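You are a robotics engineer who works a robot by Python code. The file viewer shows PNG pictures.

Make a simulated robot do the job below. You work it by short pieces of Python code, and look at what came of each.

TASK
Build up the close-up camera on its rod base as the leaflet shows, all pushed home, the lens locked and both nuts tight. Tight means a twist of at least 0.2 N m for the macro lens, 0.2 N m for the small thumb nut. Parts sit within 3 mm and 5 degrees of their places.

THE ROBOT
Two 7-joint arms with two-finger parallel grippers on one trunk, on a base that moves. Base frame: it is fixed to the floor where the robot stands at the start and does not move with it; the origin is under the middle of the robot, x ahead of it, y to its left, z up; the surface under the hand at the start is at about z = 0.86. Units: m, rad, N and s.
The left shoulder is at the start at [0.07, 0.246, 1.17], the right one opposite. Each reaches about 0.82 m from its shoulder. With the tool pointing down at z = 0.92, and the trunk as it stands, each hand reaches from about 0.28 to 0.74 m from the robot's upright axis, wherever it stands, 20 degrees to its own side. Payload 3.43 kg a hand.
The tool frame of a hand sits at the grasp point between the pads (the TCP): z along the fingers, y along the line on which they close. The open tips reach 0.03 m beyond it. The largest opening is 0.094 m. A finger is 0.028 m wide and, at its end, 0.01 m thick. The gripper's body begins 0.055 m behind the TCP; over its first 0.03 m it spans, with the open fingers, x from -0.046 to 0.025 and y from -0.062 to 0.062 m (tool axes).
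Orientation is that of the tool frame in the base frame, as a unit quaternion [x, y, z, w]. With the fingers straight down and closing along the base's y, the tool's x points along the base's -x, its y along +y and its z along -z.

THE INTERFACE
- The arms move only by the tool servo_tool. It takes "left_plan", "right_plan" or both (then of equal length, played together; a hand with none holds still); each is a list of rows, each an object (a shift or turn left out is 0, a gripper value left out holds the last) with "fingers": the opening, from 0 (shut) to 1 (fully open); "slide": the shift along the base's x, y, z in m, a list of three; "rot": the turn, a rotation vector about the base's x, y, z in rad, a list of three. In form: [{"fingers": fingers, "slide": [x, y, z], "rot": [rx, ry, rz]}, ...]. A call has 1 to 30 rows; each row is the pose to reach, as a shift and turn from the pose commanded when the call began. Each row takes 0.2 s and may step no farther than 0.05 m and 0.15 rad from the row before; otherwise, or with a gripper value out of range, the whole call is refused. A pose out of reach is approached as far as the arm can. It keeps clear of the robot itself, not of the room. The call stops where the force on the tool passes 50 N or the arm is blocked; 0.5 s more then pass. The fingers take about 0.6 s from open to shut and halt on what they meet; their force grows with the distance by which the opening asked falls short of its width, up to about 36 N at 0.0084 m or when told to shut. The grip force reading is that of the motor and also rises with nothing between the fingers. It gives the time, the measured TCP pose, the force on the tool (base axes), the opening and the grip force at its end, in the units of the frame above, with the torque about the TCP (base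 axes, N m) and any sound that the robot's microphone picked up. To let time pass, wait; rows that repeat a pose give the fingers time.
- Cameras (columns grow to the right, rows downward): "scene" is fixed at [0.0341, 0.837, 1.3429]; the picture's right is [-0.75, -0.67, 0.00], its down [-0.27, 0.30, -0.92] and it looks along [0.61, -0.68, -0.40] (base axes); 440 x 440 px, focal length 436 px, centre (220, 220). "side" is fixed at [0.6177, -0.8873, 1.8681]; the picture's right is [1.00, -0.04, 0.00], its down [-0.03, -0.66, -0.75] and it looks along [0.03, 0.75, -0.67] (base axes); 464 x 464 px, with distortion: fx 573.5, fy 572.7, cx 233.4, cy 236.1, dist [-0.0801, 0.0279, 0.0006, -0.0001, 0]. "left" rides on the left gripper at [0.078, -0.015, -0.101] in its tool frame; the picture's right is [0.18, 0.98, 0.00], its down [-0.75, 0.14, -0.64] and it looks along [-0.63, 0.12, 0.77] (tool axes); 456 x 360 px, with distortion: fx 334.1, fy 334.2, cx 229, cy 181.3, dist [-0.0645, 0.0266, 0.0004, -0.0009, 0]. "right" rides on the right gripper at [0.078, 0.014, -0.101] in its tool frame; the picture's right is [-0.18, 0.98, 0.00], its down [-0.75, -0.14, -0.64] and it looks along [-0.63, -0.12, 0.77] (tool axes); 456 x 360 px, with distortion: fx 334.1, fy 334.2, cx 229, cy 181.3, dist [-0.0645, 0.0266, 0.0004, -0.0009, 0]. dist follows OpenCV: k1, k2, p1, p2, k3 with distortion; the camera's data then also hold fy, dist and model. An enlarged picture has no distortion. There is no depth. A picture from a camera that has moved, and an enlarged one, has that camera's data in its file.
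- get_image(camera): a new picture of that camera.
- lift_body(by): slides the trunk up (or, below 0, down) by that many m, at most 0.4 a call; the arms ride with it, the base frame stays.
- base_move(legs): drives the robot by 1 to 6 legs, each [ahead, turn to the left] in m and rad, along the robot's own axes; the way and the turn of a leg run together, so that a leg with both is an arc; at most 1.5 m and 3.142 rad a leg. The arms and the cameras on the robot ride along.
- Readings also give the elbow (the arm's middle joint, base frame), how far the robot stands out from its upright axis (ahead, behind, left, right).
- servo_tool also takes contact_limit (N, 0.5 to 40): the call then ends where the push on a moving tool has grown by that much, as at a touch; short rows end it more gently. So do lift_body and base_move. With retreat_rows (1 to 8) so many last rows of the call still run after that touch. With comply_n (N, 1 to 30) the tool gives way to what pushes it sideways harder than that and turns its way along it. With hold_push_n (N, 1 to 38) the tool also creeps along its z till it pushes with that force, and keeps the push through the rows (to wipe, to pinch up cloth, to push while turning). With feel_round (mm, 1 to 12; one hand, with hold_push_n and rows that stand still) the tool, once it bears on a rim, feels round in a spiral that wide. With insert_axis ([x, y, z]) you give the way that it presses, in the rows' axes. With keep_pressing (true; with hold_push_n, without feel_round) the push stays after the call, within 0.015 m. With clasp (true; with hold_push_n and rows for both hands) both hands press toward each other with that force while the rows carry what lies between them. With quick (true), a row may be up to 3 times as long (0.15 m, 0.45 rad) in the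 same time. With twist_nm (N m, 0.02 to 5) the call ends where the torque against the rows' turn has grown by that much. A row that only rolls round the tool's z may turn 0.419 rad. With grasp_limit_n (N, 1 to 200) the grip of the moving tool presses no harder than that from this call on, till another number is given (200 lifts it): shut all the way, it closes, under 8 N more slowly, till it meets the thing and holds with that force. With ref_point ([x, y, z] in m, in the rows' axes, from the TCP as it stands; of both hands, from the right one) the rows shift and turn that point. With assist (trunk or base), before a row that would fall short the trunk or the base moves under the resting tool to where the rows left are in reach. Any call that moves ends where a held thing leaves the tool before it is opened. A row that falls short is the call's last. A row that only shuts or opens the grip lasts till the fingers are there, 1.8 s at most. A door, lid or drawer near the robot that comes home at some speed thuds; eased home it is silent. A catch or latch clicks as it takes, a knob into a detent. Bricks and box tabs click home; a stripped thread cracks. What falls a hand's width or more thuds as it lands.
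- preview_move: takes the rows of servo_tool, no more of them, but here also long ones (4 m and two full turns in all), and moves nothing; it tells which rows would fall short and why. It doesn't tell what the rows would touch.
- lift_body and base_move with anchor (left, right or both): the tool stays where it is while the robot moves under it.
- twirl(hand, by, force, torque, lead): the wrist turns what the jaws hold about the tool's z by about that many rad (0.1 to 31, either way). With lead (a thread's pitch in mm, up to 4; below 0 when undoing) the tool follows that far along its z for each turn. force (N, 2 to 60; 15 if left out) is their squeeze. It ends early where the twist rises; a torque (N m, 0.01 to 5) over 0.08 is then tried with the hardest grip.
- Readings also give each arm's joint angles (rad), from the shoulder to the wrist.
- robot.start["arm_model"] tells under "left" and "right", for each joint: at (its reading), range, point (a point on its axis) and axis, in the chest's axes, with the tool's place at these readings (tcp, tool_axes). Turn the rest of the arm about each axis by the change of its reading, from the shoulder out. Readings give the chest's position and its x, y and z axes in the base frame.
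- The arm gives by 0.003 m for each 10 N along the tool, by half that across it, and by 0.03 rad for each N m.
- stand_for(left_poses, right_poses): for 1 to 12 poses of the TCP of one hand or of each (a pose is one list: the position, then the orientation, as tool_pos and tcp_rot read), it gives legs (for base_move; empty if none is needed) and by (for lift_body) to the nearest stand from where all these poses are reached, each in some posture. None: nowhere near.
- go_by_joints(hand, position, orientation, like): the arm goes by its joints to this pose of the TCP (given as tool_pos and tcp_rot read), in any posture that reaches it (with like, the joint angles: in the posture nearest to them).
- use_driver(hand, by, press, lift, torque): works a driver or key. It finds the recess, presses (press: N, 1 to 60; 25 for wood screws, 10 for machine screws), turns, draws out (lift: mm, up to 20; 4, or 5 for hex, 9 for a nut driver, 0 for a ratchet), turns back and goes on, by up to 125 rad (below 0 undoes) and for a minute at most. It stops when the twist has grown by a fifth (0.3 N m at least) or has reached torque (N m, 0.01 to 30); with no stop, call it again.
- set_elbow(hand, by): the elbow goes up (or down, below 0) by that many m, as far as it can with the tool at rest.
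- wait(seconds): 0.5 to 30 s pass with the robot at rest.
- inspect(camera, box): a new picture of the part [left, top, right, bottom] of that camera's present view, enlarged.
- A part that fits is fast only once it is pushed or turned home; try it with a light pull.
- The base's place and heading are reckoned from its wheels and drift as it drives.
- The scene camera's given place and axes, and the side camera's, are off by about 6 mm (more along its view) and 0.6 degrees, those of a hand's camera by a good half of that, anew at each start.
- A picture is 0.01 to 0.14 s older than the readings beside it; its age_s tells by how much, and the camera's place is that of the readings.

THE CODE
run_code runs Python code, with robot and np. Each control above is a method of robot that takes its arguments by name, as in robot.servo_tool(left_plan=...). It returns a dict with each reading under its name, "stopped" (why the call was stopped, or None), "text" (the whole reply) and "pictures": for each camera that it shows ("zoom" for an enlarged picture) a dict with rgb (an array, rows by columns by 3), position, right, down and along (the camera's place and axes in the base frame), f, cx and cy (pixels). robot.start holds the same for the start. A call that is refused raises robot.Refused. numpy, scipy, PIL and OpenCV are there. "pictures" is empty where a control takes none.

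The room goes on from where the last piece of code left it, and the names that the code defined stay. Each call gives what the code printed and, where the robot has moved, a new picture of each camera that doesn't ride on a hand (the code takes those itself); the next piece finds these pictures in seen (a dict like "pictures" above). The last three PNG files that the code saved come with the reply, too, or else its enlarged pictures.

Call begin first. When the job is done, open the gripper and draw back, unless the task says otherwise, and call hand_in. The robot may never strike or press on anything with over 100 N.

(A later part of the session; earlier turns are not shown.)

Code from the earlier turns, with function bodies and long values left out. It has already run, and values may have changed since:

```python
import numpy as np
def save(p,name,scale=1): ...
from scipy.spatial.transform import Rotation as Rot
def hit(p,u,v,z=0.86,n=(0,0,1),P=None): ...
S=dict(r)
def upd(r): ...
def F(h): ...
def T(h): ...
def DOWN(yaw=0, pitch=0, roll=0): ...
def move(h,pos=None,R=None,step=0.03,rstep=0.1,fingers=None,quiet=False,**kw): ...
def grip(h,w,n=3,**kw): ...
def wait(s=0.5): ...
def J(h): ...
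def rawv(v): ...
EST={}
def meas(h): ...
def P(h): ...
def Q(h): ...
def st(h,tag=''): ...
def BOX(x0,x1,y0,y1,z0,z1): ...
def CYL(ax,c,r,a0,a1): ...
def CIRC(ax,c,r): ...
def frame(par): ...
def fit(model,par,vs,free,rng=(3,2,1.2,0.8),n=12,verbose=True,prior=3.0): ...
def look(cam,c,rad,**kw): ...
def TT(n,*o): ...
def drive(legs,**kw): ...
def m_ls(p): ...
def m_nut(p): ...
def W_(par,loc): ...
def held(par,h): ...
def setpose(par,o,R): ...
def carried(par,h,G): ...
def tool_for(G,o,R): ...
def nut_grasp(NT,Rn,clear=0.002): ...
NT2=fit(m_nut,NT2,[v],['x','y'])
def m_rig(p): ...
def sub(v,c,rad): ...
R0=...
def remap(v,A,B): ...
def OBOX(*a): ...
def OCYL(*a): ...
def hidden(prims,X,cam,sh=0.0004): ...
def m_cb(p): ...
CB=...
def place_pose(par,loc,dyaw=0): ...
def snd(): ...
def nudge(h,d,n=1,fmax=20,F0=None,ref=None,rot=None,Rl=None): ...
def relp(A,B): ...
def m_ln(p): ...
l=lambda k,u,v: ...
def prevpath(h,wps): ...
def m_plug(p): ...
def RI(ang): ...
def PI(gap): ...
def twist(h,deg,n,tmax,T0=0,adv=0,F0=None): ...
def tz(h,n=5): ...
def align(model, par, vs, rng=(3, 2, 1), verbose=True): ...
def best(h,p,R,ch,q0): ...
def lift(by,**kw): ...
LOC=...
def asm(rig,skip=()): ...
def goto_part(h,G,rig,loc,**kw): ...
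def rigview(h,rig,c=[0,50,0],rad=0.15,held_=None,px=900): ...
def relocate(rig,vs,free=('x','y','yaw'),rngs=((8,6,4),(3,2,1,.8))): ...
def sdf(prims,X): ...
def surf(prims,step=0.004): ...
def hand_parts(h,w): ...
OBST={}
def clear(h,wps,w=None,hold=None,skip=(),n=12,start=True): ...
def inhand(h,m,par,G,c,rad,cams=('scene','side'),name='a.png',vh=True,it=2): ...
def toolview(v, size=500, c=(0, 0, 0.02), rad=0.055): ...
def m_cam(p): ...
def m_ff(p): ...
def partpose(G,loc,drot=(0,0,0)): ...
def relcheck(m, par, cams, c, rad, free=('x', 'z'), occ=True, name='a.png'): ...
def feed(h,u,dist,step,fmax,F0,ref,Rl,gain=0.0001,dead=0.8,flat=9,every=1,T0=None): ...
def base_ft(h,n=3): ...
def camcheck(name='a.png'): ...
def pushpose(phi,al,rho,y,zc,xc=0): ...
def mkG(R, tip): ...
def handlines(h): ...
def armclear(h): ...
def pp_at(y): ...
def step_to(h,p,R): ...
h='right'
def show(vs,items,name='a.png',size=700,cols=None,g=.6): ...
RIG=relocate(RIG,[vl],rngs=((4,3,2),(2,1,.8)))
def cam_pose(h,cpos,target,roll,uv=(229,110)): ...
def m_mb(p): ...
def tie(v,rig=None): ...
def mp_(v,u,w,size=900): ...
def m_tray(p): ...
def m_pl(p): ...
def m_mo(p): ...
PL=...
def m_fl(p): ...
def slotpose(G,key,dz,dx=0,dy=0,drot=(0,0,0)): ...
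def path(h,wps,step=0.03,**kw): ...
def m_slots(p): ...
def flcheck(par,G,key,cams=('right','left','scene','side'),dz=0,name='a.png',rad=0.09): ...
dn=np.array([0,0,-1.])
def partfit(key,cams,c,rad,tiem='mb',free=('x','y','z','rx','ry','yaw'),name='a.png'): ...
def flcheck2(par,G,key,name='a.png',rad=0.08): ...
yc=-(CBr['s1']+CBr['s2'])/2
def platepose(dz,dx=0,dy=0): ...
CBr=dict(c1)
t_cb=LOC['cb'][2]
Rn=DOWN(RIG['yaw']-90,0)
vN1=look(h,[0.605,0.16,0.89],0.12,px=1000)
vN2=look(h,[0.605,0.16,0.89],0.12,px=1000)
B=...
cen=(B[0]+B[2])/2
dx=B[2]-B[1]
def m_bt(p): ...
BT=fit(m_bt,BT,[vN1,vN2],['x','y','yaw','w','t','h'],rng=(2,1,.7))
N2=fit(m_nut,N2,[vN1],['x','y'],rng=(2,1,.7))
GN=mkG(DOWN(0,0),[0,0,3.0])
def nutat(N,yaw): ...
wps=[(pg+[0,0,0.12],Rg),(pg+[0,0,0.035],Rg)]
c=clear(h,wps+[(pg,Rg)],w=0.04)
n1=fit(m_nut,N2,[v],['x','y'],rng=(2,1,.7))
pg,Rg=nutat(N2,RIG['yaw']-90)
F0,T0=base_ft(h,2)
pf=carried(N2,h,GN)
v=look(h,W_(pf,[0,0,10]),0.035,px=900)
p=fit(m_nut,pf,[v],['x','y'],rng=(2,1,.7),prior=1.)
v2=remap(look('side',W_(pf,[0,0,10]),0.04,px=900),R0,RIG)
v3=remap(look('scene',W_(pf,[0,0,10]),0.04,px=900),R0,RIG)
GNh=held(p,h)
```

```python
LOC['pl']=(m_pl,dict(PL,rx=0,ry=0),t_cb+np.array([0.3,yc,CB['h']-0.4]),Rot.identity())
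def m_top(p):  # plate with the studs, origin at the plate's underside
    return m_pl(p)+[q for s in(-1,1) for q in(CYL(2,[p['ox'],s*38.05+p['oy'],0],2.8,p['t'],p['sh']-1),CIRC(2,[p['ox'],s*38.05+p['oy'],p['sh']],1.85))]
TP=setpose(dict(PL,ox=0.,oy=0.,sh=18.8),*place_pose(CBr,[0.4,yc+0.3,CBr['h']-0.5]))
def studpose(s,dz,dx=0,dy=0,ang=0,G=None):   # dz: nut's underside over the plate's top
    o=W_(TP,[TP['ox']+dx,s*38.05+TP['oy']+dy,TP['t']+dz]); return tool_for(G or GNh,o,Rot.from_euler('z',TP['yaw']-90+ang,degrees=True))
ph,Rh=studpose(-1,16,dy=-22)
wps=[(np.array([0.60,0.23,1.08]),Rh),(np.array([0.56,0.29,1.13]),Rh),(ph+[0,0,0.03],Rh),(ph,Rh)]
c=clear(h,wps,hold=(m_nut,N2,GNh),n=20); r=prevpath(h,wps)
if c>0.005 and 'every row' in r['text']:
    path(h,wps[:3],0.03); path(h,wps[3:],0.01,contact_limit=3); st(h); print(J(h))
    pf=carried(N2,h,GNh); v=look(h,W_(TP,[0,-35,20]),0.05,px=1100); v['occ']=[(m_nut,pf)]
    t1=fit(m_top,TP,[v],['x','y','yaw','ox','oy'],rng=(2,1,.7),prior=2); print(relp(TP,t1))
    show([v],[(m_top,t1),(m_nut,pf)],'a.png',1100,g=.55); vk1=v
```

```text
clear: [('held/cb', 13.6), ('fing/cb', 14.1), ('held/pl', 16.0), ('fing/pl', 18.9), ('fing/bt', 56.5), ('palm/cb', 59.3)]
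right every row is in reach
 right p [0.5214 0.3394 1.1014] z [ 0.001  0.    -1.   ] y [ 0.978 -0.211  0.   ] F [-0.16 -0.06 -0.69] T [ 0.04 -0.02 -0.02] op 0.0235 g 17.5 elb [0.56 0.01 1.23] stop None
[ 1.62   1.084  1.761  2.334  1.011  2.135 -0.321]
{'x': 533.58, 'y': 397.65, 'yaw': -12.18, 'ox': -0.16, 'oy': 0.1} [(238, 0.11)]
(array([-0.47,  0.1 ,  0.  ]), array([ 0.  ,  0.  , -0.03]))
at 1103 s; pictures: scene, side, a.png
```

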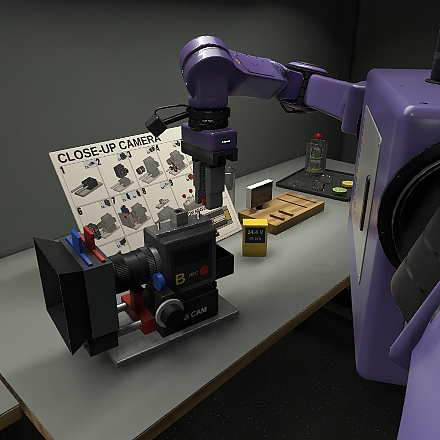

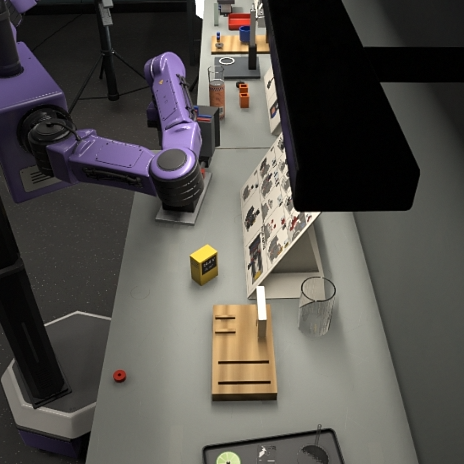

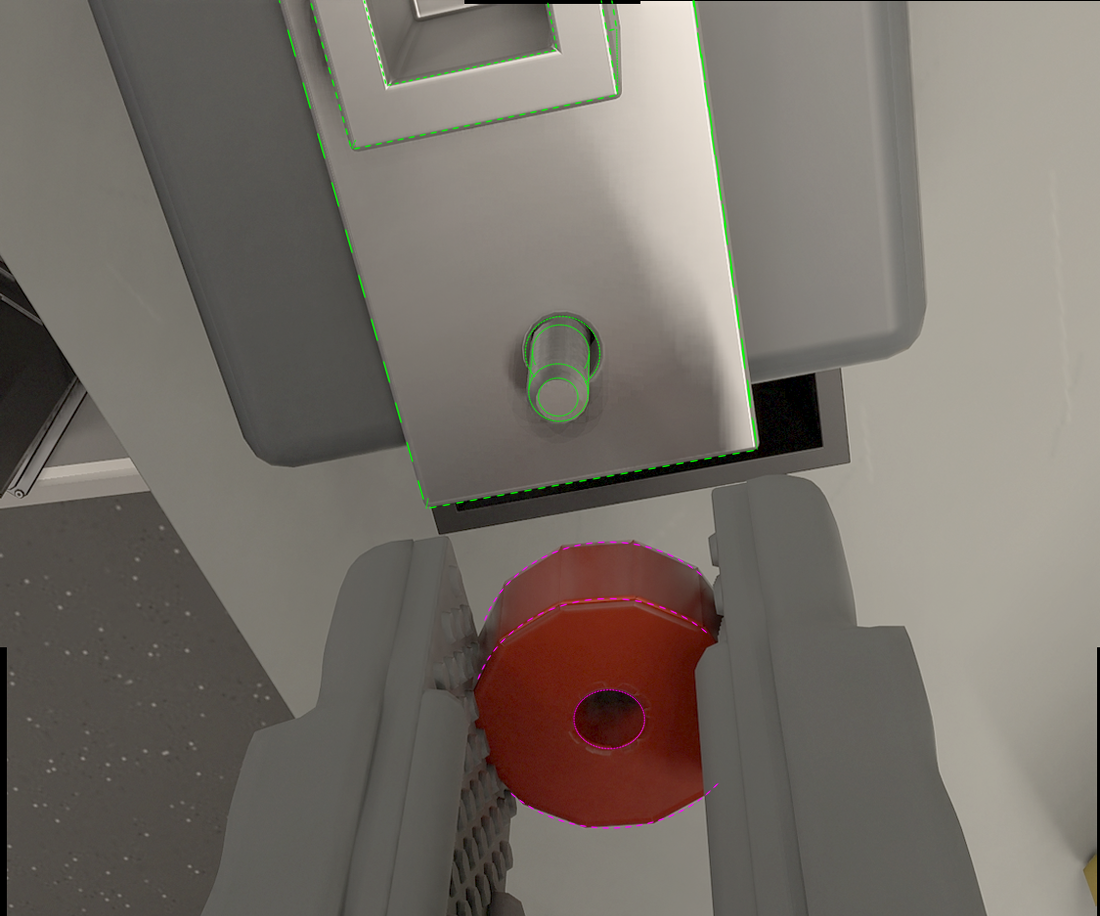

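```python
TP=dict(t1); Rl=frame(TP)[1]
path(h,[studpose(-1,16),studpose(-1,13)],0.005,contact_limit=3); st(h)
pf=carried(N2,h,GNh)
v=remap(look('scene',W_(TP,[0,-25,20]),0.05,px=1000),R0,RIG); v['occ']=[(m_nut,pf)]
t2=fit(m_top,TP,[v],['x','y','z'],rng=(2,1,.7),prior=1); v['position']=v['position']-(frame(t2)[0]-frame(TP)[0])
vl=look('left',W_(TP,[0,-25,20]),0.05,px=1000)
show([v,vl],[(m_top,TP),(m_nut,pf)],'a.png',950,g=.5)
```

```text
right p [0.5254 0.3612 1.0979] z [ 0. -0. -1.] y [ 0.977 -0.211  0.   ] F [ 0.37 -0.36 -0.14] T [-0.05  0.    0.  ] op 0.0235 g 17.5 elb [0.57 0.03 1.23] stop None
{'x': 533.3, 'y': 397.39, 'z': 1043.8} [(324, 0.08)]
at 1106 s; pictures: scene, side, a.png
```

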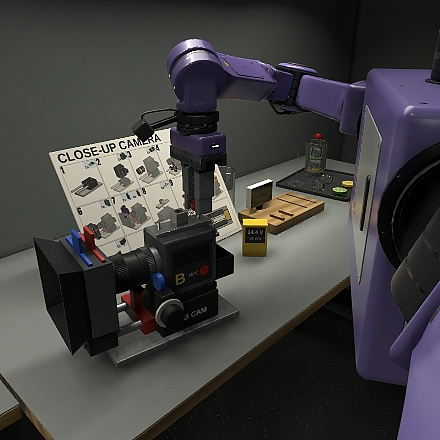

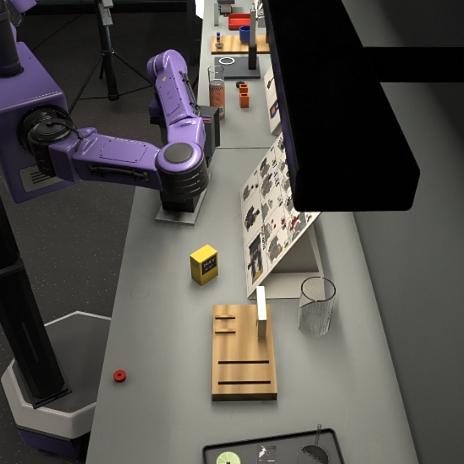

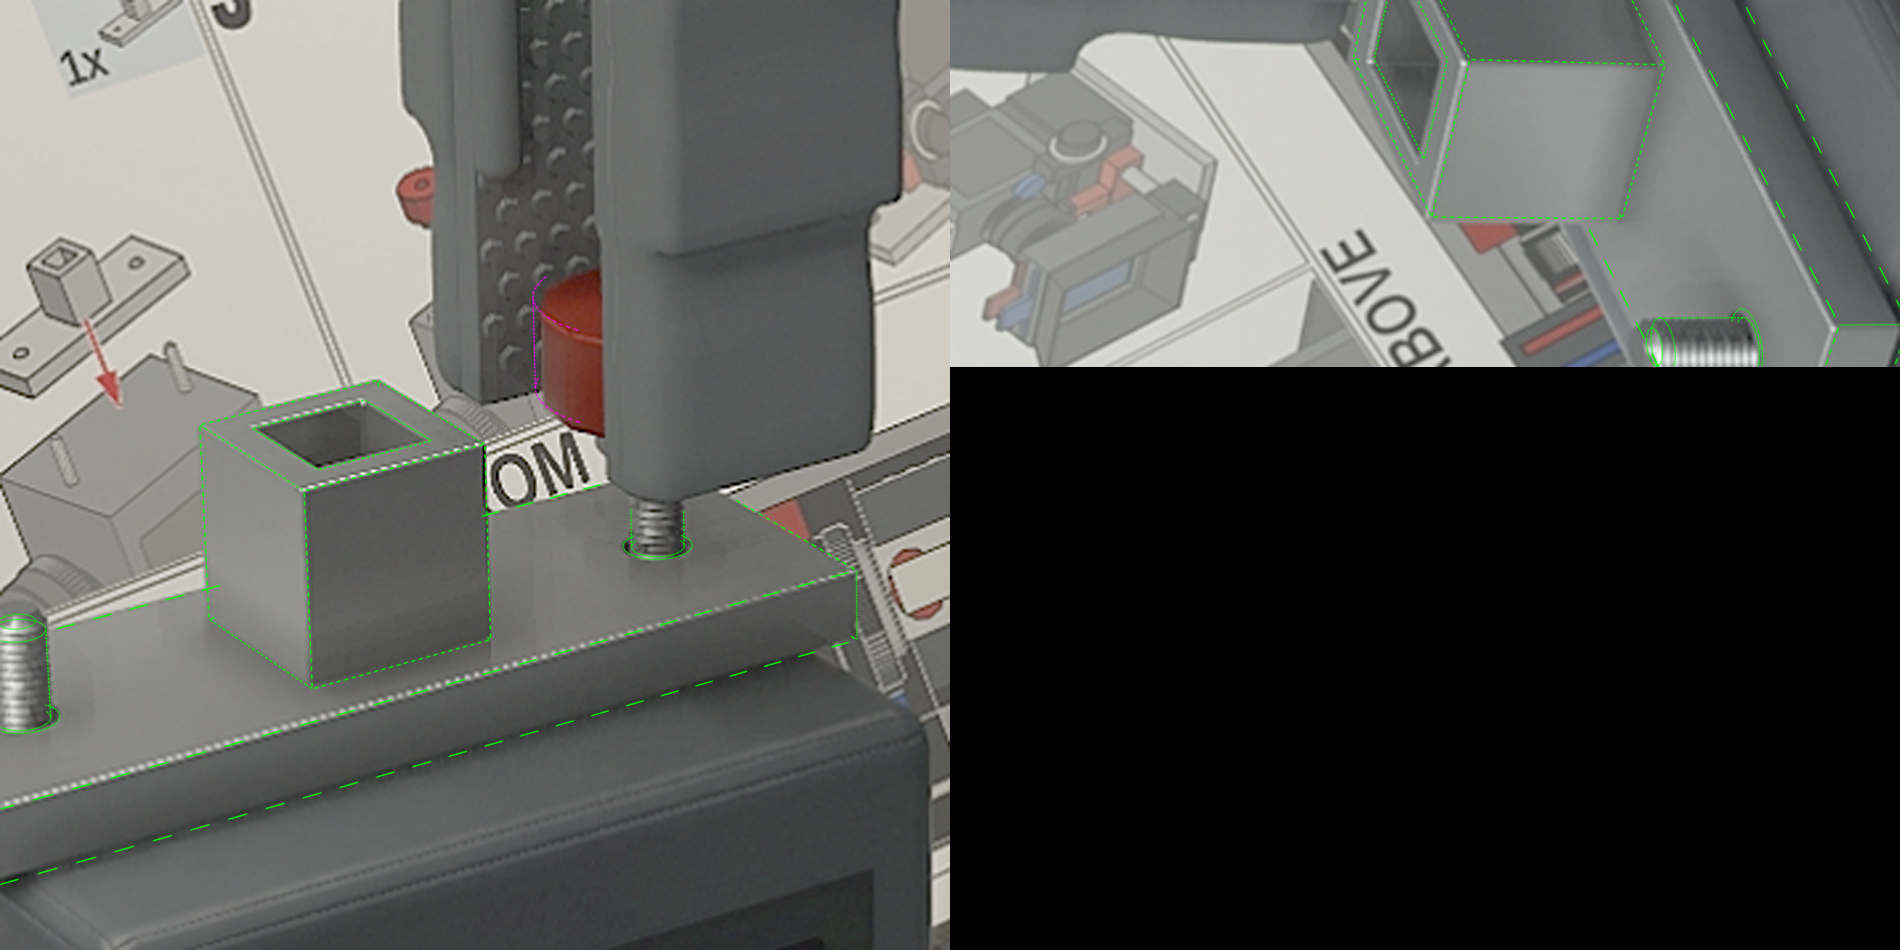

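```python
path(h,[studpose(-1,13,dy=0.2,ang=33)],0.005); F0,T0=base_ft(h)
ref=studpose(-1,0,ang=33)[0]
r=feed(h,dn,0.014,0.0005,2.5,F0,ref,Rl,T0=T0,flat=3,every=1,dead=0.5)
```

```text
cmd [ 0.   0.1 12.3] meas [ 0.2 -0.3 13. ] F [0.2 0.1 0.3] T [ 0.03 -0.   -0.02] 
cmd [ 0.   0.1 11.8] meas [ 0.2 -0.3 13. ] F [-0.1 -0.1 -0.1] T [0.01 0.01 0.01] 
cmd [ 0.   0.1 11.3] meas [-0.1  0.3 11.7] F [ 0.5 -0.3  0.4] T [ 0.04 -0.04 -0.01] 
cmd [ 0.   0.1 10.8] meas [-0.   0.5 11.5] F [ 0.2 -0.1 -0.2] T [-0.   -0.01 -0.01] 
cmd [ 0.   0.1 10.3] meas [ 0.   0.7 11.3] F [ 0.1 -0.8  0.3] T [ 0.01 -0.02  0.02] 
cmd [0.  0.  9.8] meas [0.1 1.1 9.9] F [ 0.1 -0.5  0.1] T [ 0.    0.   -0.03] 
cmd [0.  0.  9.3] meas [0.  0.9 9.9] F [ 0.2  0.2 -0.1] T [ 0.01  0.01 -0.01] 
cmd [0.  0.  8.8] meas [0.  0.9 9.9] F [ 0.  -0.4 -0. ] T [ 0.03  0.01 -0.02] 
cmd [0.  0.  8.3] meas [-0.4  1.1  8.6] F [-0.1 -0.  -0.2] T [ 0.02 -0.01  0.01] 
cmd [0.  0.  7.8] meas [-0.4  1.1  8.6] F [ 0.1 -0.5 -0. ] T [ 0.01  0.   -0.05] 
cmd [0.  0.  7.3] meas [0.4 0.2 7.9] F [-0.6 -0.3  0.1] T [ 0.02  0.06 -0.03] 
cmd [0.  0.  6.8] meas [0.5 0.3 7.9] F [-0.5 -0.2 -0.4] T [0.01 0.02 0.02] 
cmd [0.  0.  6.3] meas [0.4 0.6 6.7] F [-0.2 -0.6  0.1] T [ 0.02  0.   -0.04] 
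cmd [0.  0.  5.8] meas [0.7 0.1 6.9] F [ 0.3 -0.  -0.1] T [ 0.03 -0.02  0.02] 
cmd [0.  0.  5.3] meas [0.3 0.8 4.5] F [-0.1 -0.2  0.1] T [ 0.01  0.04 -0.01] 
cmd [0.  0.  4.8] meas [0.2 0.7 4.5] F [ 0.1 -0.1 -0.7] T [ 0.    0.05 -0.02] 
cmd [0.  0.  4.3] meas [0.2 0.7 4.5] F [ 0.2 -0.6  0. ] T [-0.04  0.03  0.03] 
cmd [ 0.  -0.   3.8] meas [0.2 0.7 4.5] F [ 0.2 -0.6  3.1] T [0.01 0.04 0.01]
at 1122 s; pictures: scene, side
```

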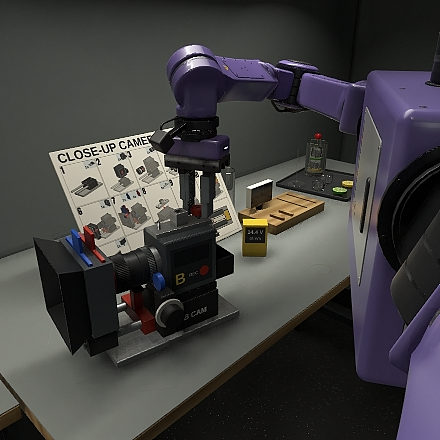

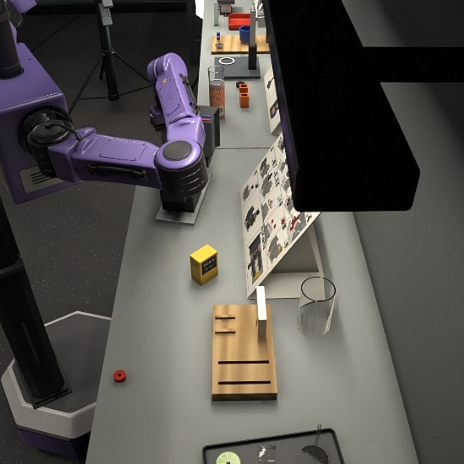

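```python
def nturn(s,a0,a1,n,G=None,adv=0.,tmax=0.15,show_=True):
    # turn about the nut's axis from angle a0 to a1 (deg, world yaw offset) in n calls
    G=G or GNh
    for i in range(n):
        da=(a1-a0)/n; o=P(h)+Q(h).apply(G[0]); Rn_=Rot.from_euler('z',da,degrees=True)*Q(h); p=o-Rn_.apply(G[0])-[0,0,adv/n]
        r,mp=step_to(h,p,Rn_); f=Rl.inv().apply(F(h)-F0); tq=T(h)-T0
        if show_: print('%6.1f'%(a0+da*(i+1)),'z cmd %.1f meas %.1f'%((P(h)-ref)[2]*1e3,(mp-ref)[2]*1e3),'F',f.round(1),'Tz %.2f'%tq[2],'op',S[h+'_opening'],snd() or '')
        if r['stopped'] or abs(tq[2])>tmax or np.linalg.norm(f[:2])>5: return a0+da*(i+1)
    return a1
ang=nturn(-1,33,-27,6,adv=0.00017)
```

```text
23.0 z cmd 3.7 meas 4.9 F [1.7 0.3 3.5] Tz 0.03 op 0.0235 
  13.0 z cmd 3.7 meas 4.9 F [1.7 1.1 2.9] Tz 0.03 op 0.0235 
   3.0 z cmd 3.7 meas 5.1 F [1.1 0.2 3.2] Tz 0.02 op 0.0235 
  -7.0 z cmd 3.6 meas 4.6 F [2.9 1.3 3.8] Tz 0.02 op 0.0235 
 -17.0 z cmd 3.6 meas 4.6 F [1.6 1.3 3.4] Tz -0.00 op 0.0235 
 -27.0 z cmd 3.6 meas 5.0 F [2.4 1.7 1.3] Tz 0.03 op 0.0235
at 1128 s; pictures: scene, side
```

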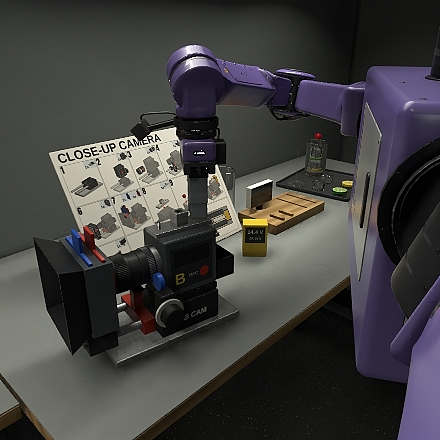

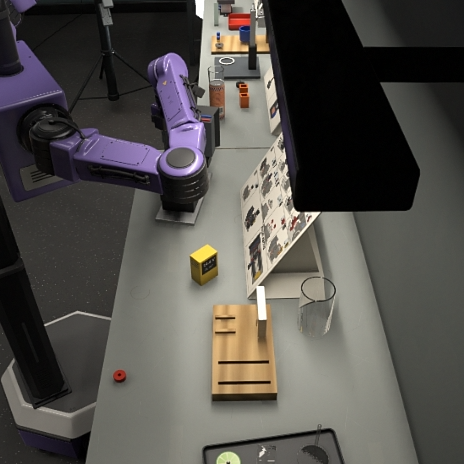

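```python
SA={-1:W_(TP,[TP['ox']+0.3,-38.05+TP['oy']+0.3,TP['t']])}
def nutR(a): return DOWN(TP['yaw']-90+a,0)
def rows_between(p1,R1,n,tail=1,fingers=None):
    d=p1-P(h); rv=(R1*Q(h).inv()).as_rotvec(); rows=[{'slide':list(map(float,d*(i+1)/n)),'rot':list(map(float,rv*(i+1)/n))} for i in range(n)]
    return rows+[dict(rows[-1]) for i in range(tail)]
def run_rows(rows,p1,R1,**kw):
    r=upd(robot.servo_tool(**{h+'_plan':rows},**kw)); mp,mq=meas(h); EST[h]=[mp,mq,1.] if r['stopped'] else [p1,R1,EST[h][2]]; return r
def fing(w,n=2,**kw): return upd(robot.servo_tool(**{h+'_plan':[{'fingers':w/0.094}]*n},**kw))
def cur_ang(): return (np.degrees((meas(h)[1]*nutR(0).inv()).as_rotvec()[2]))
def stroke(s,a0=33,a1=-27,gf=10,push=0.0006,tw=0.12,zt=0.0053,nrow=10):
    fing(0.030,2)
    p=SA[s]+[0,0,0.030+zt]; run_rows(rows_between(p,nutR(a0),8,2),p,nutR(a0)); f_open=F(h)-F0
    fing(0.0,3,grasp_limit_n=gf); f1=F(h)-F0; t1=(T(h)-T0)[2]; op=S[h+'_opening']
    p1=p-[0,0,push]; r=run_rows(rows_between(p1,nutR(a1),nrow,2),p1,nutR(a1),twist_nm=tw); f2=F(h)-F0; t2=(T(h)-T0)[2]
    fm=(f1+f2)/2; SA[s]=SA[s]+np.r_[fm[:2],0]*0.00007
    print('open F',np.linalg.norm(f_open).round(1),'| grip',op,S[h+'_grasp_force'],Rl.inv().apply(f1).round(1),'Tz %.2f'%t1,'| end %.1f'%cur_ang(),Rl.inv().apply(f2).round(1),'Tz %.2f'%t2,r['stopped'] or '',snd() or '')
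    return bool(r['stopped']) or abs(t2)>0.1 or np.linalg.norm(f2)>9
def nutlook(s,z0,name='a.png',cams=('scene','right')):
    n0=setpose(N2,*place_pose(TP,[TP['ox'],s*38.05+TP['oy'],TP['t']+z0])); vs=[]
    for cm in cams:
        v=look(cm,W_(TP,[0,s*28,18]),0.045,px=1000)
        if cm in('scene','side'): v=remap(v,R0,RIG)
        v['occ']=[(m_nut,n0)]; t2=fit(m_pl,TP,[v],['x','y','z'],rng=(2,1,.7),prior=1,verbose=False); v['position']=v['position']-(frame(t2)[0]-frame(TP)[0]); v['occ']=[(m_pl,TP)]; vs.append(v)
    n1=fit(m_nut,n0,vs,['x','y','z'],rng=(2,1.2,.7),prior=2,verbose=False); d=relp(TP,n1)[0]-[0,s*38.05,TP['t']]; print('nut vs stud foot',d.round(2))
    show(vs,[(m_pl,TP),(m_nut,n1)],name,900,g=.5); return d
for k in range(5):
    if stroke(-1): break
fing(0.030,2); pz=SA[-1]+[0,0,0.030+0.026]; run_rows(rows_between(pz,Q(h),5,1),pz,Q(h)); move(h,pz,nutR(0),quiet=True); wait()
d=nutlook(-1,3.6)
```

```text
open F 0.4 | grip 0.0254 6.9 [-0.1 -0.5  0.3] Tz 0.01 | end -27.1 [ 0.4 -0.1  0.7] Tz -0.01  
open F 0.4 | grip 0.0257 6.8 [ 0.4 -0.1  0.2] Tz 0.01 | end -27.2 [1.4 1.8 0.4] Tz 0.04  
open F 0.2 | grip 0.0245 7.6 [-0.  -0.4  0.2] Tz -0.00 | end -27.1 [ 0.2 -0.7  0.2] Tz 0.02  
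open F 0.7 | grip 0.025 9.9 [-0.  -0.5  0.1] Tz -0.03 | end -27.2 [ 0.8 -0.6  2.4] Tz -0.00  
open F 0.3 | grip 0.0252 10.1 [-0.1 -0.6  0.7] Tz 0.02 | end -27.2 [ 0.7 -0.8  3.4] Tz 0.01  
nut vs stud foot [0.18 0.29 2.51]
at 1166 s; pictures: scene, side, a.png
```

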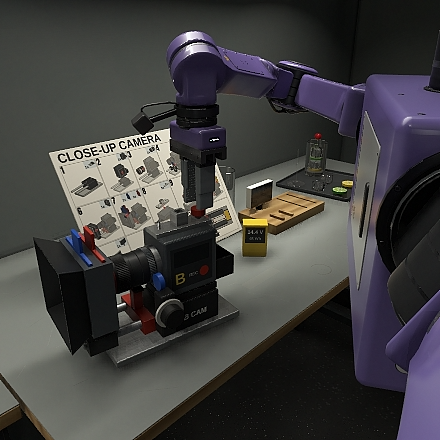

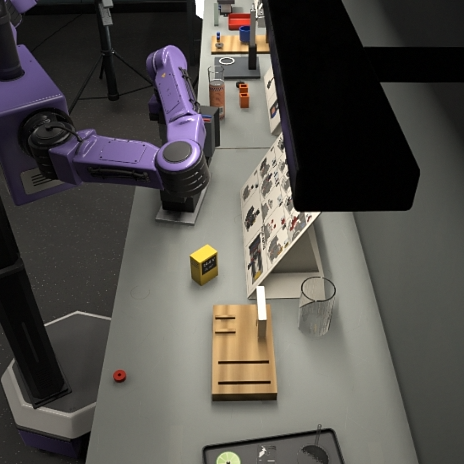

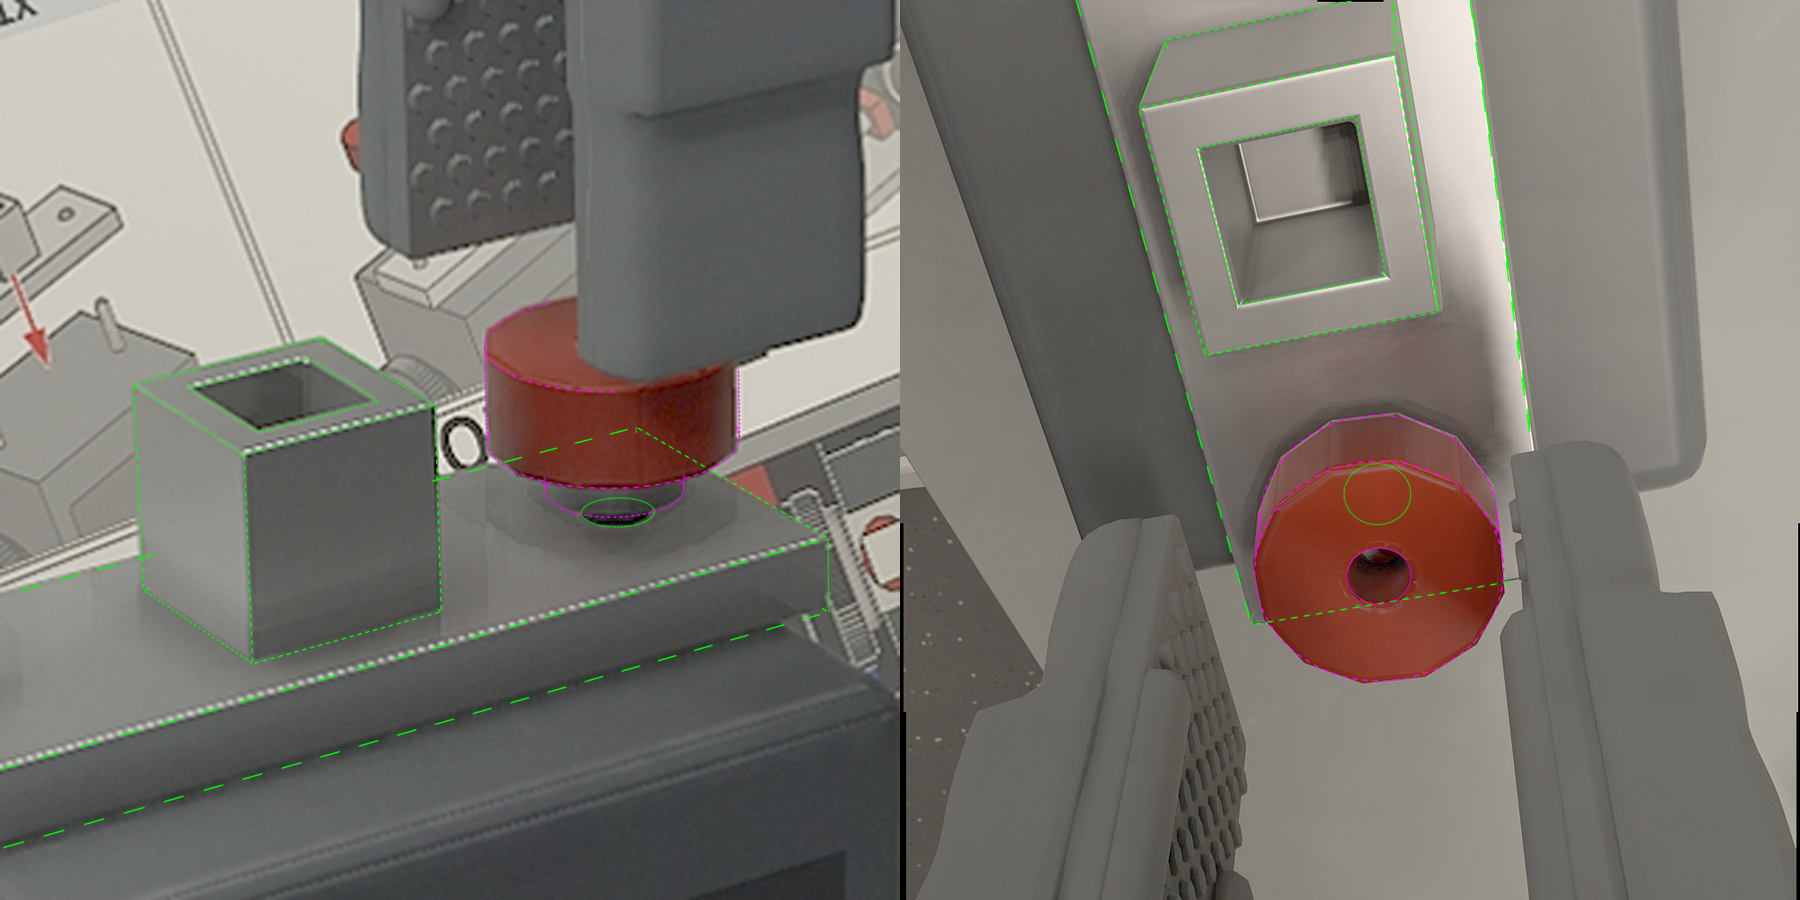

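```python
p=SA[-1]+[0,0,0.030+0.0053]; move(h,p,nutR(0),step=0.005,quiet=True,contact_limit=3)
for k in range(10):
    if stroke(-1,push=0.0005): print('stop at stroke',k); break
st(h)
```

```text
open F 0.4 | grip 0.0236 9.0 [-0.5 -0.8  0.4] Tz -0.00 | end -27.0 [ 0.1 -0.9  3.2] Tz 0.04  
open F 0.5 | grip 0.0252 8.7 [-0.1 -0.5  0.2] Tz -0.01 | end -27.1 [0.5 0.2 0.4] Tz -0.01  
open F 0.4 | grip 0.0255 7.4 [ 0.1 -0.4  0.1] Tz 0.01 | end -27.1 [-0.1 -0.9  0. ] Tz 0.04  
open F 0.6 | grip 0.0242 9.9 [-0.  -0.5  0.6] Tz -0.02 | end -27.1 [ 0.8 -0.1  1.1] Tz 0.03  
open F 0.6 | grip 0.0248 6.6 [ 0.2 -0.5 -0. ] Tz -0.02 | end -26.8 [-0.2 -1.   0.3] Tz -0.03  
open F 0.6 | grip 0.0251 9.0 [-0.4 -0.8  0.5] Tz -0.04 | end -27.0 [ 0.6 -0.3  0.9] Tz -0.00  
open F 0.5 | grip 0.0252 9.7 [-0.1 -0.1  0.6] Tz 0.04 | end -26.9 [-0.3 -0.8  0.5] Tz -0.00  
open F 0.6 | grip 0.0239 8.2 [-0.3 -0.6  0.1] Tz 0.02 | end -27.2 [1.5 1.5 0.9] Tz 0.01  
open F 0.5 | grip 0.0254 6.5 [-0.4 -0.6  0.3] Tz -0.01 | end -26.9 [ 0.2 -0.5  0.3] Tz -0.04  
open F 0.4 | grip 0.0251 10.2 [-0.2 -0.2  0.4] Tz -0.02 | end -27.1 [-0.1 -0.8  0.4] Tz 0.02  
 right p [0.5259 0.3604 1.0867] z [ 0.  0. -1.] y [ 0.775 -0.632  0.   ] F [-0.22 -0.59  0.22] T [-0.01 -0.03  0.03] op 0.0251 g 10.2 elb [0.57 0.03 1.23] stop None
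at 1235 s; pictures: scene, side
```

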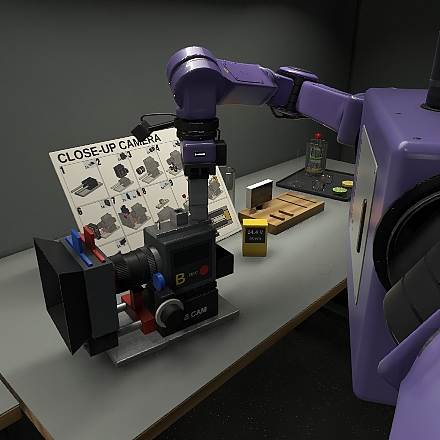

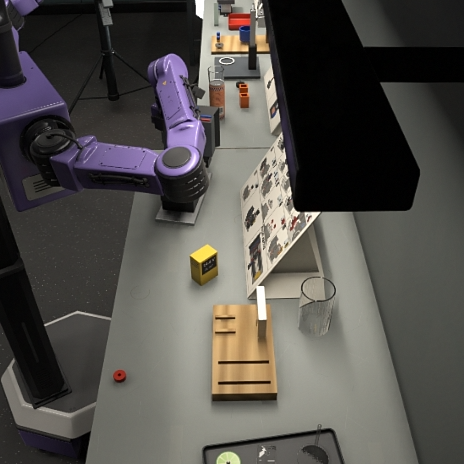

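```python
def nutup(s,z0,dz=0.03):
    fing(0.030,2); pz=SA[s]+[0,0,0.030+dz]; run_rows(rows_between(pz,Q(h),5,1),pz,Q(h)); move(h,pz,nutR(0),quiet=True); wait(); return nutlook(s,z0)
d=nutup(-1,1.0); print(S['chest position'],J(h))
```

```text
nut vs stud foot [0.17 0.21 0.95]
[0.119, 0.3251, 1.1973] [ 1.824  0.997  1.653  2.234  1.138  2.117 -0.311]
at 1239 s; pictures: scene, side, a.png
```

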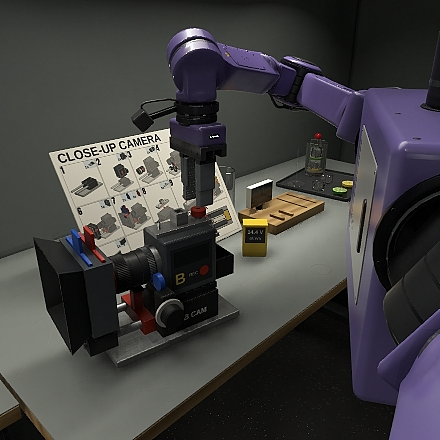

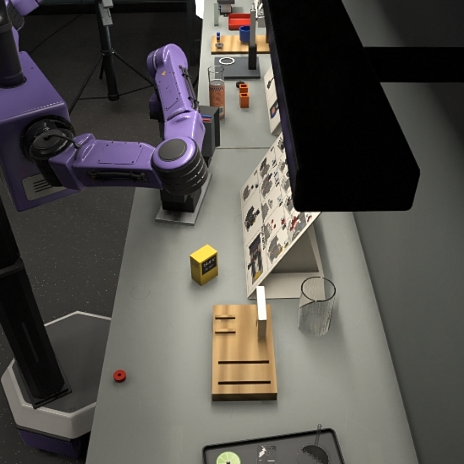

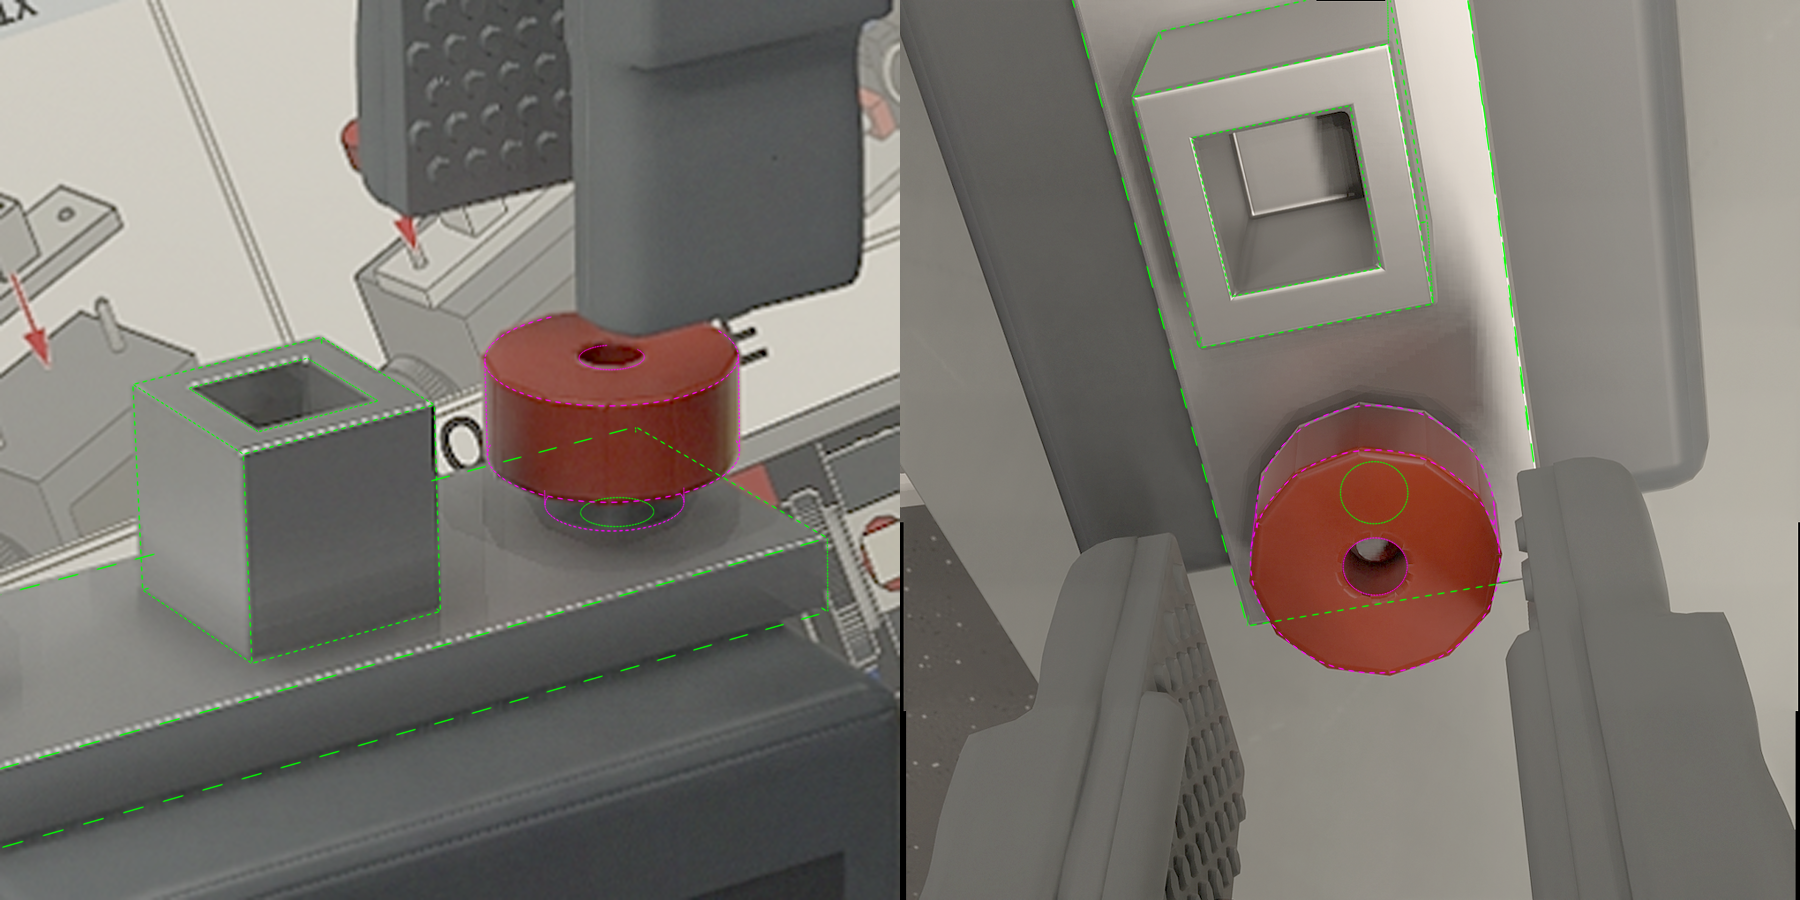

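```python
p=SA[-1]+[0,0,0.030+0.0053]; move(h,p,nutR(0),step=0.005,quiet=True,contact_limit=3)
for k in range(9):
    if stroke(-1,push=0.0003,gf=12,tw=0.1,nrow=12): print('stop at stroke',k); break
st(h)
```

```text
open F 0.3 | grip 0.0233 10.8 [ 0.1 -0.3  0.4] Tz -0.01 | end -27.0 [ 0.6  0.9 -0.3] Tz 0.02  
open F 0.5 | grip 0.0252 10.0 [ 0.3 -0.4  0.4] Tz -0.01 | end -27.1 [ 0.1 -0.8  0.2] Tz -0.01  
open F 0.6 | grip 0.0255 9.6 [ 0.  -0.3  0.4] Tz -0.01 | end -27.0 [-0.4 -0.5  0.6] Tz 0.02  
open F 0.9 | grip 0.0235 10.4 [0.7 0.7 0.4] Tz -0.00 | end -26.9 [ 0.7 -0.6  0.9] Tz -0.02  
open F 0.2 | grip 0.025 9.4 [0.9 0.8 0.5] Tz -0.04 | end -26.8 [-0.  -0.8  0. ] Tz 0.01  
open F 0.6 | grip 0.0252 9.8 [ 0.  -0.1  0.4] Tz -0.01 | end -27.0 [2.1 1.5 0.7] Tz 0.01  
open F 0.3 | grip 0.0238 10.6 [-0.1 -0.3  0.5] Tz -0.02 | end -26.9 [-0.4 -0.7  0.7] Tz 0.02  
open F 0.7 | grip 0.0252 9.4 [ 0.  -0.7  0.2] Tz -0.03 | end -24.8 [ 0.1 -1.4  0.5] Tz -0.08 stopped in row 13 (right hand): the torque grew by the amount asked; the commanded pose is now the measured one ['stopped in row 13 (right hand): the torque grew by the amount asked; the commanded pose is now the measured one']
stop at stroke 7
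 right p [0.5265 0.3604 1.0867] z [-0.001 -0.004 -1.   ] y [ 0.799 -0.602  0.001] F [-0.2 -1.2  0.3] T [ 0.02 -0.07 -0.07] op 0.0238 g 9.4 elb [0.56 0.03 1.24] stop stopped in row 13 (right hand): the torque grew by the amount asked; the commanded pose is now the measured one
   >> stopped in row 13 (right hand): the torque grew by the amount asked; the commanded pose is now the measured one
at 1301 s; pictures: scene, side
```

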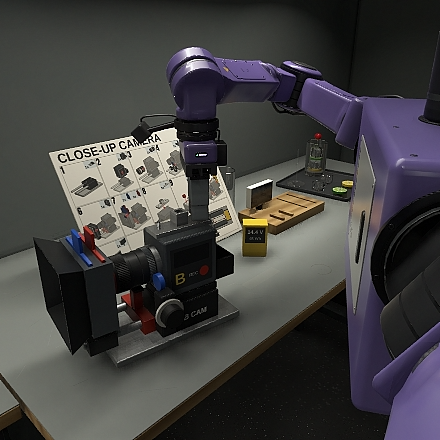

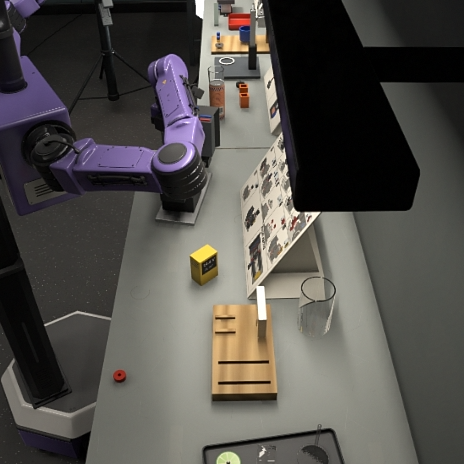

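```python
def tighten(s,a0,target=0.33,da=2.,nmax=28,zt=0.0053):
    global F0,T0
    fing(0.030,2); p=SA[s]+[0,0,0.030+zt]; run_rows(rows_between(p,nutR(a0),8,2),p,nutR(a0)); F0,T0=base_ft(h,4)
    fing(0.0,4,grasp_limit_n=200); f,t=base_ft(h,2); print('grip',S[h+'_opening'],S[h+'_grasp_force'],Rl.inv().apply(f-F0).round(1),(t-T0).round(3))
    a=a0; tz_=0
    for i in range(nmax):
        a-=da if tz_<target-0.12 else da/2
        if a<-32: break
        R1=nutR(a); r=run_rows(rows_between(p,R1,1,4),p,R1); f=F(h)-F0; t=T(h)-T0; tz_=t[2]
        print('cmd %.1f meas %.1f'%(a,cur_ang()),'Tz %.3f'%tz_,'F',Rl.inv().apply(f).round(1),'op',S[h+'_opening'],r['stopped'] or '',snd() or '')
        if r['stopped'] or tz_>target or np.linalg.norm(f)>12: break
    f,t=base_ft(h,4); print('held torque',(t-T0).round(3)); return a
a=tighten(-1,32)
```

```text
grip 0.0239 35.6 [ 0.5 -0.2  0.3] [ 0.008 -0.018 -0.008]
cmd 30.0 meas 30.3 Tz 0.022 F [1.5 1.5 0.7] op 0.0243  
cmd 28.0 meas 28.3 Tz -0.057 F [2.1 2.1 1.1] op 0.024  
cmd 26.0 meas 26.2 Tz -0.048 F [1.8 1.8 0.8] op 0.0236  
cmd 24.0 meas 24.5 Tz -0.018 F [0.3 0.4 0.3] op 0.0236  
cmd 22.0 meas 22.6 Tz 0.033 F [ 0.1 -0.3  0.4] op 0.0236  
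cmd 20.0 meas 20.6 Tz 0.002 F [-0.  -0.5  0.3] op 0.0236  
cmd 18.0 meas 18.6 Tz 0.033 F [ 0.2 -0.4  0.3] op 0.0236  
cmd 16.0 meas 16.4 Tz 0.042 F [0.7 0.3 0.3] op 0.0235  
cmd 14.0 meas 14.5 Tz 0.053 F [-0.3 -0.7 -0.2] op 0.0235  
cmd 12.0 meas 12.6 Tz 0.073 F [ 0.3 -0.2 -0.1] op 0.0235  
cmd 10.0 meas 10.7 Tz 0.073 F [ 0.1 -0.3  0.3] op 0.0235  
cmd 8.0 meas 8.5 Tz 0.042 F [ 0.4 -0.5  0.2] op 0.0235  
cmd 6.0 meas 6.5 Tz 0.073 F [ 0.2 -0.   0.5] op 0.0235  
cmd 4.0 meas 4.5 Tz 0.012 F [ 0.2 -0.4  0. ] op 0.0235  
cmd 2.0 meas 2.6 Tz 0.053 F [ 0.  -0.7  0.2] op 0.0235  
cmd 0.0 meas 0.3 Tz 0.092 F [ 0.4 -0.4  0. ] op 0.0235  
cmd -2.0 meas -1.5 Tz 0.053 F [ 0.2 -0.4  0.4] op 0.0235  
cmd -4.0 meas -3.4 Tz 0.073 F [ 0.3 -0.4  0.5] op 0.0235  
cmd -6.0 meas -5.5 Tz 0.053 F [0.3 0.  0.2] op 0.0235  
cmd -8.0 meas -7.3 Tz 0.092 F [ 0.1 -0.3  0.4] op 0.0235  
cmd -10.0 meas -9.6 Tz 0.073 F [ 0.  -0.4  0.5] op 0.0235  
cmd -12.0 meas -11.5 Tz 0.073 F [-0.1 -0.5  0.8] op 0.0235  
cmd -14.0 meas -13.4 Tz 0.073 F [ 0.  -0.2  0.1] op 0.0235  
cmd -16.0 meas -15.5 Tz 0.062 F [-0.4 -0.1  0.2] op 0.0235  
cmd -18.0 meas -17.3 Tz 0.073 F [-0.3 -0.4  0.2] op 0.0235  
cmd -20.0 meas -19.5 Tz 0.103 F [ 0.4 -0.1  0.2] op 0.0235  
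cmd -22.0 meas -21.4 Tz 0.073 F [-1.7  0.9 -0. ] op 0.0235  
cmd -24.0 meas -23.7 Tz 0.103 F [-2.3  1.2  0.1] op 0.0235  
held torque [-0.01   0.03   0.055]
at 1341 s; pictures: scene, side
```

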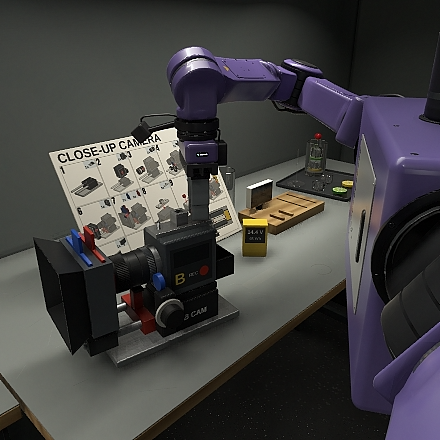

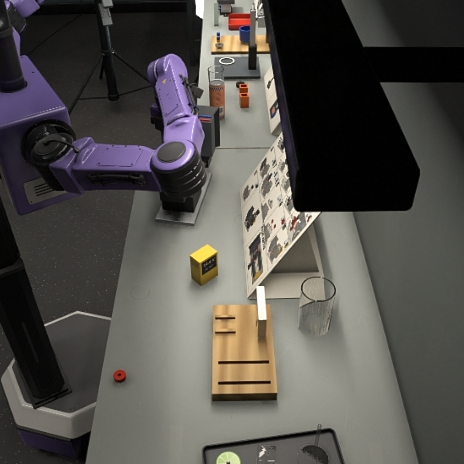

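```python
a=tighten(-1,33,da=4,nmax=15)
```

```text
grip 0.0242 35.9 [-0.  -0.7  0.4] [ 0.002  0.032 -0.012]
cmd 29.0 meas 29.4 Tz -0.083 F [-0.5  0.   0.1] op 0.0243  
cmd 25.0 meas 25.0 Tz -0.122 F [-0.3 -0.3  0.1] op 0.0234  
cmd 21.0 meas 21.6 Tz 0.068 F [-0.  -0.   0.1] op 0.023  
cmd 17.0 meas 17.6 Tz 0.147 F [-0.2 -0.4  0.2] op 0.023  
cmd 13.0 meas 13.7 Tz 0.057 F [ 0.1 -0.3  0.1] op 0.023  
cmd 9.0 meas 9.4 Tz 0.068 F [ 0.2 -0.6  0.5] op 0.023  
cmd 5.0 meas 5.6 Tz 0.068 F [ 0.1 -0.4  0.5] op 0.023  
cmd 1.0 meas 1.7 Tz 0.077 F [-0.4 -0.6  0.6] op 0.023  
cmd -3.0 meas -2.5 Tz 0.048 F [-0.2 -0.4  0.4] op 0.023  
cmd -7.0 meas -6.4 Tz 0.077 F [-0.2 -0.5  0.4] op 0.023  
cmd -11.0 meas -10.2 Tz 0.087 F [ 0.3 -0.3  0.1] op 0.023  
cmd -15.0 meas -14.5 Tz 0.087 F [-0.1 -0.7  0.2] op 0.023  
cmd -19.0 meas -18.3 Tz 0.057 F [-0.1 -0.8  0.5] op 0.023  
cmd -23.0 meas -22.4 Tz 0.107 F [ 0.2 -0.6  0.5] op 0.023  
cmd -27.0 meas -26.5 Tz 0.117 F [ 0.1 -0.2  0.8] op 0.023  
held torque [-0.015  0.01   0.062]
at 1366 s; pictures: scene, side
```

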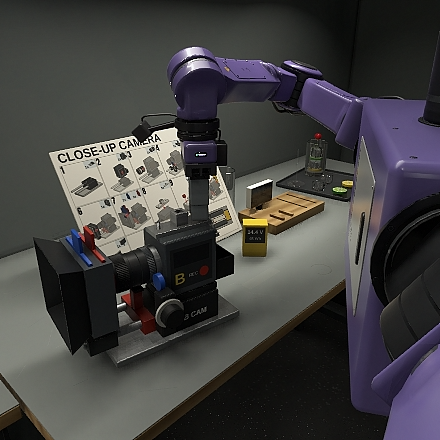

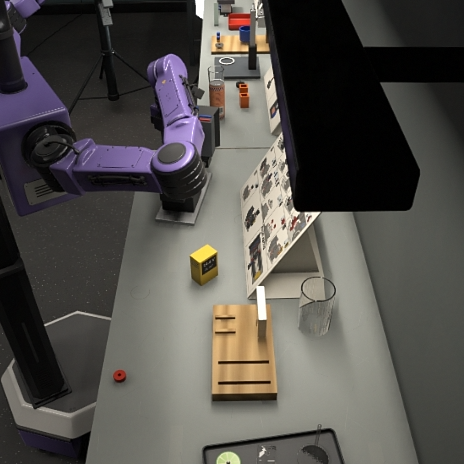

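```python
d=nutup(-1,0.0)
v=look('scene',W_(TP,[0,-38,12]),0.025,px=1000); save((255*(v['rgb']/255.)**.5).astype('uint8'),'b.png',4)
```

```text
nut vs stud foot [-0.57  0.14 -0.44]
at 1371 s; pictures: scene, side, a.png, b.png
```

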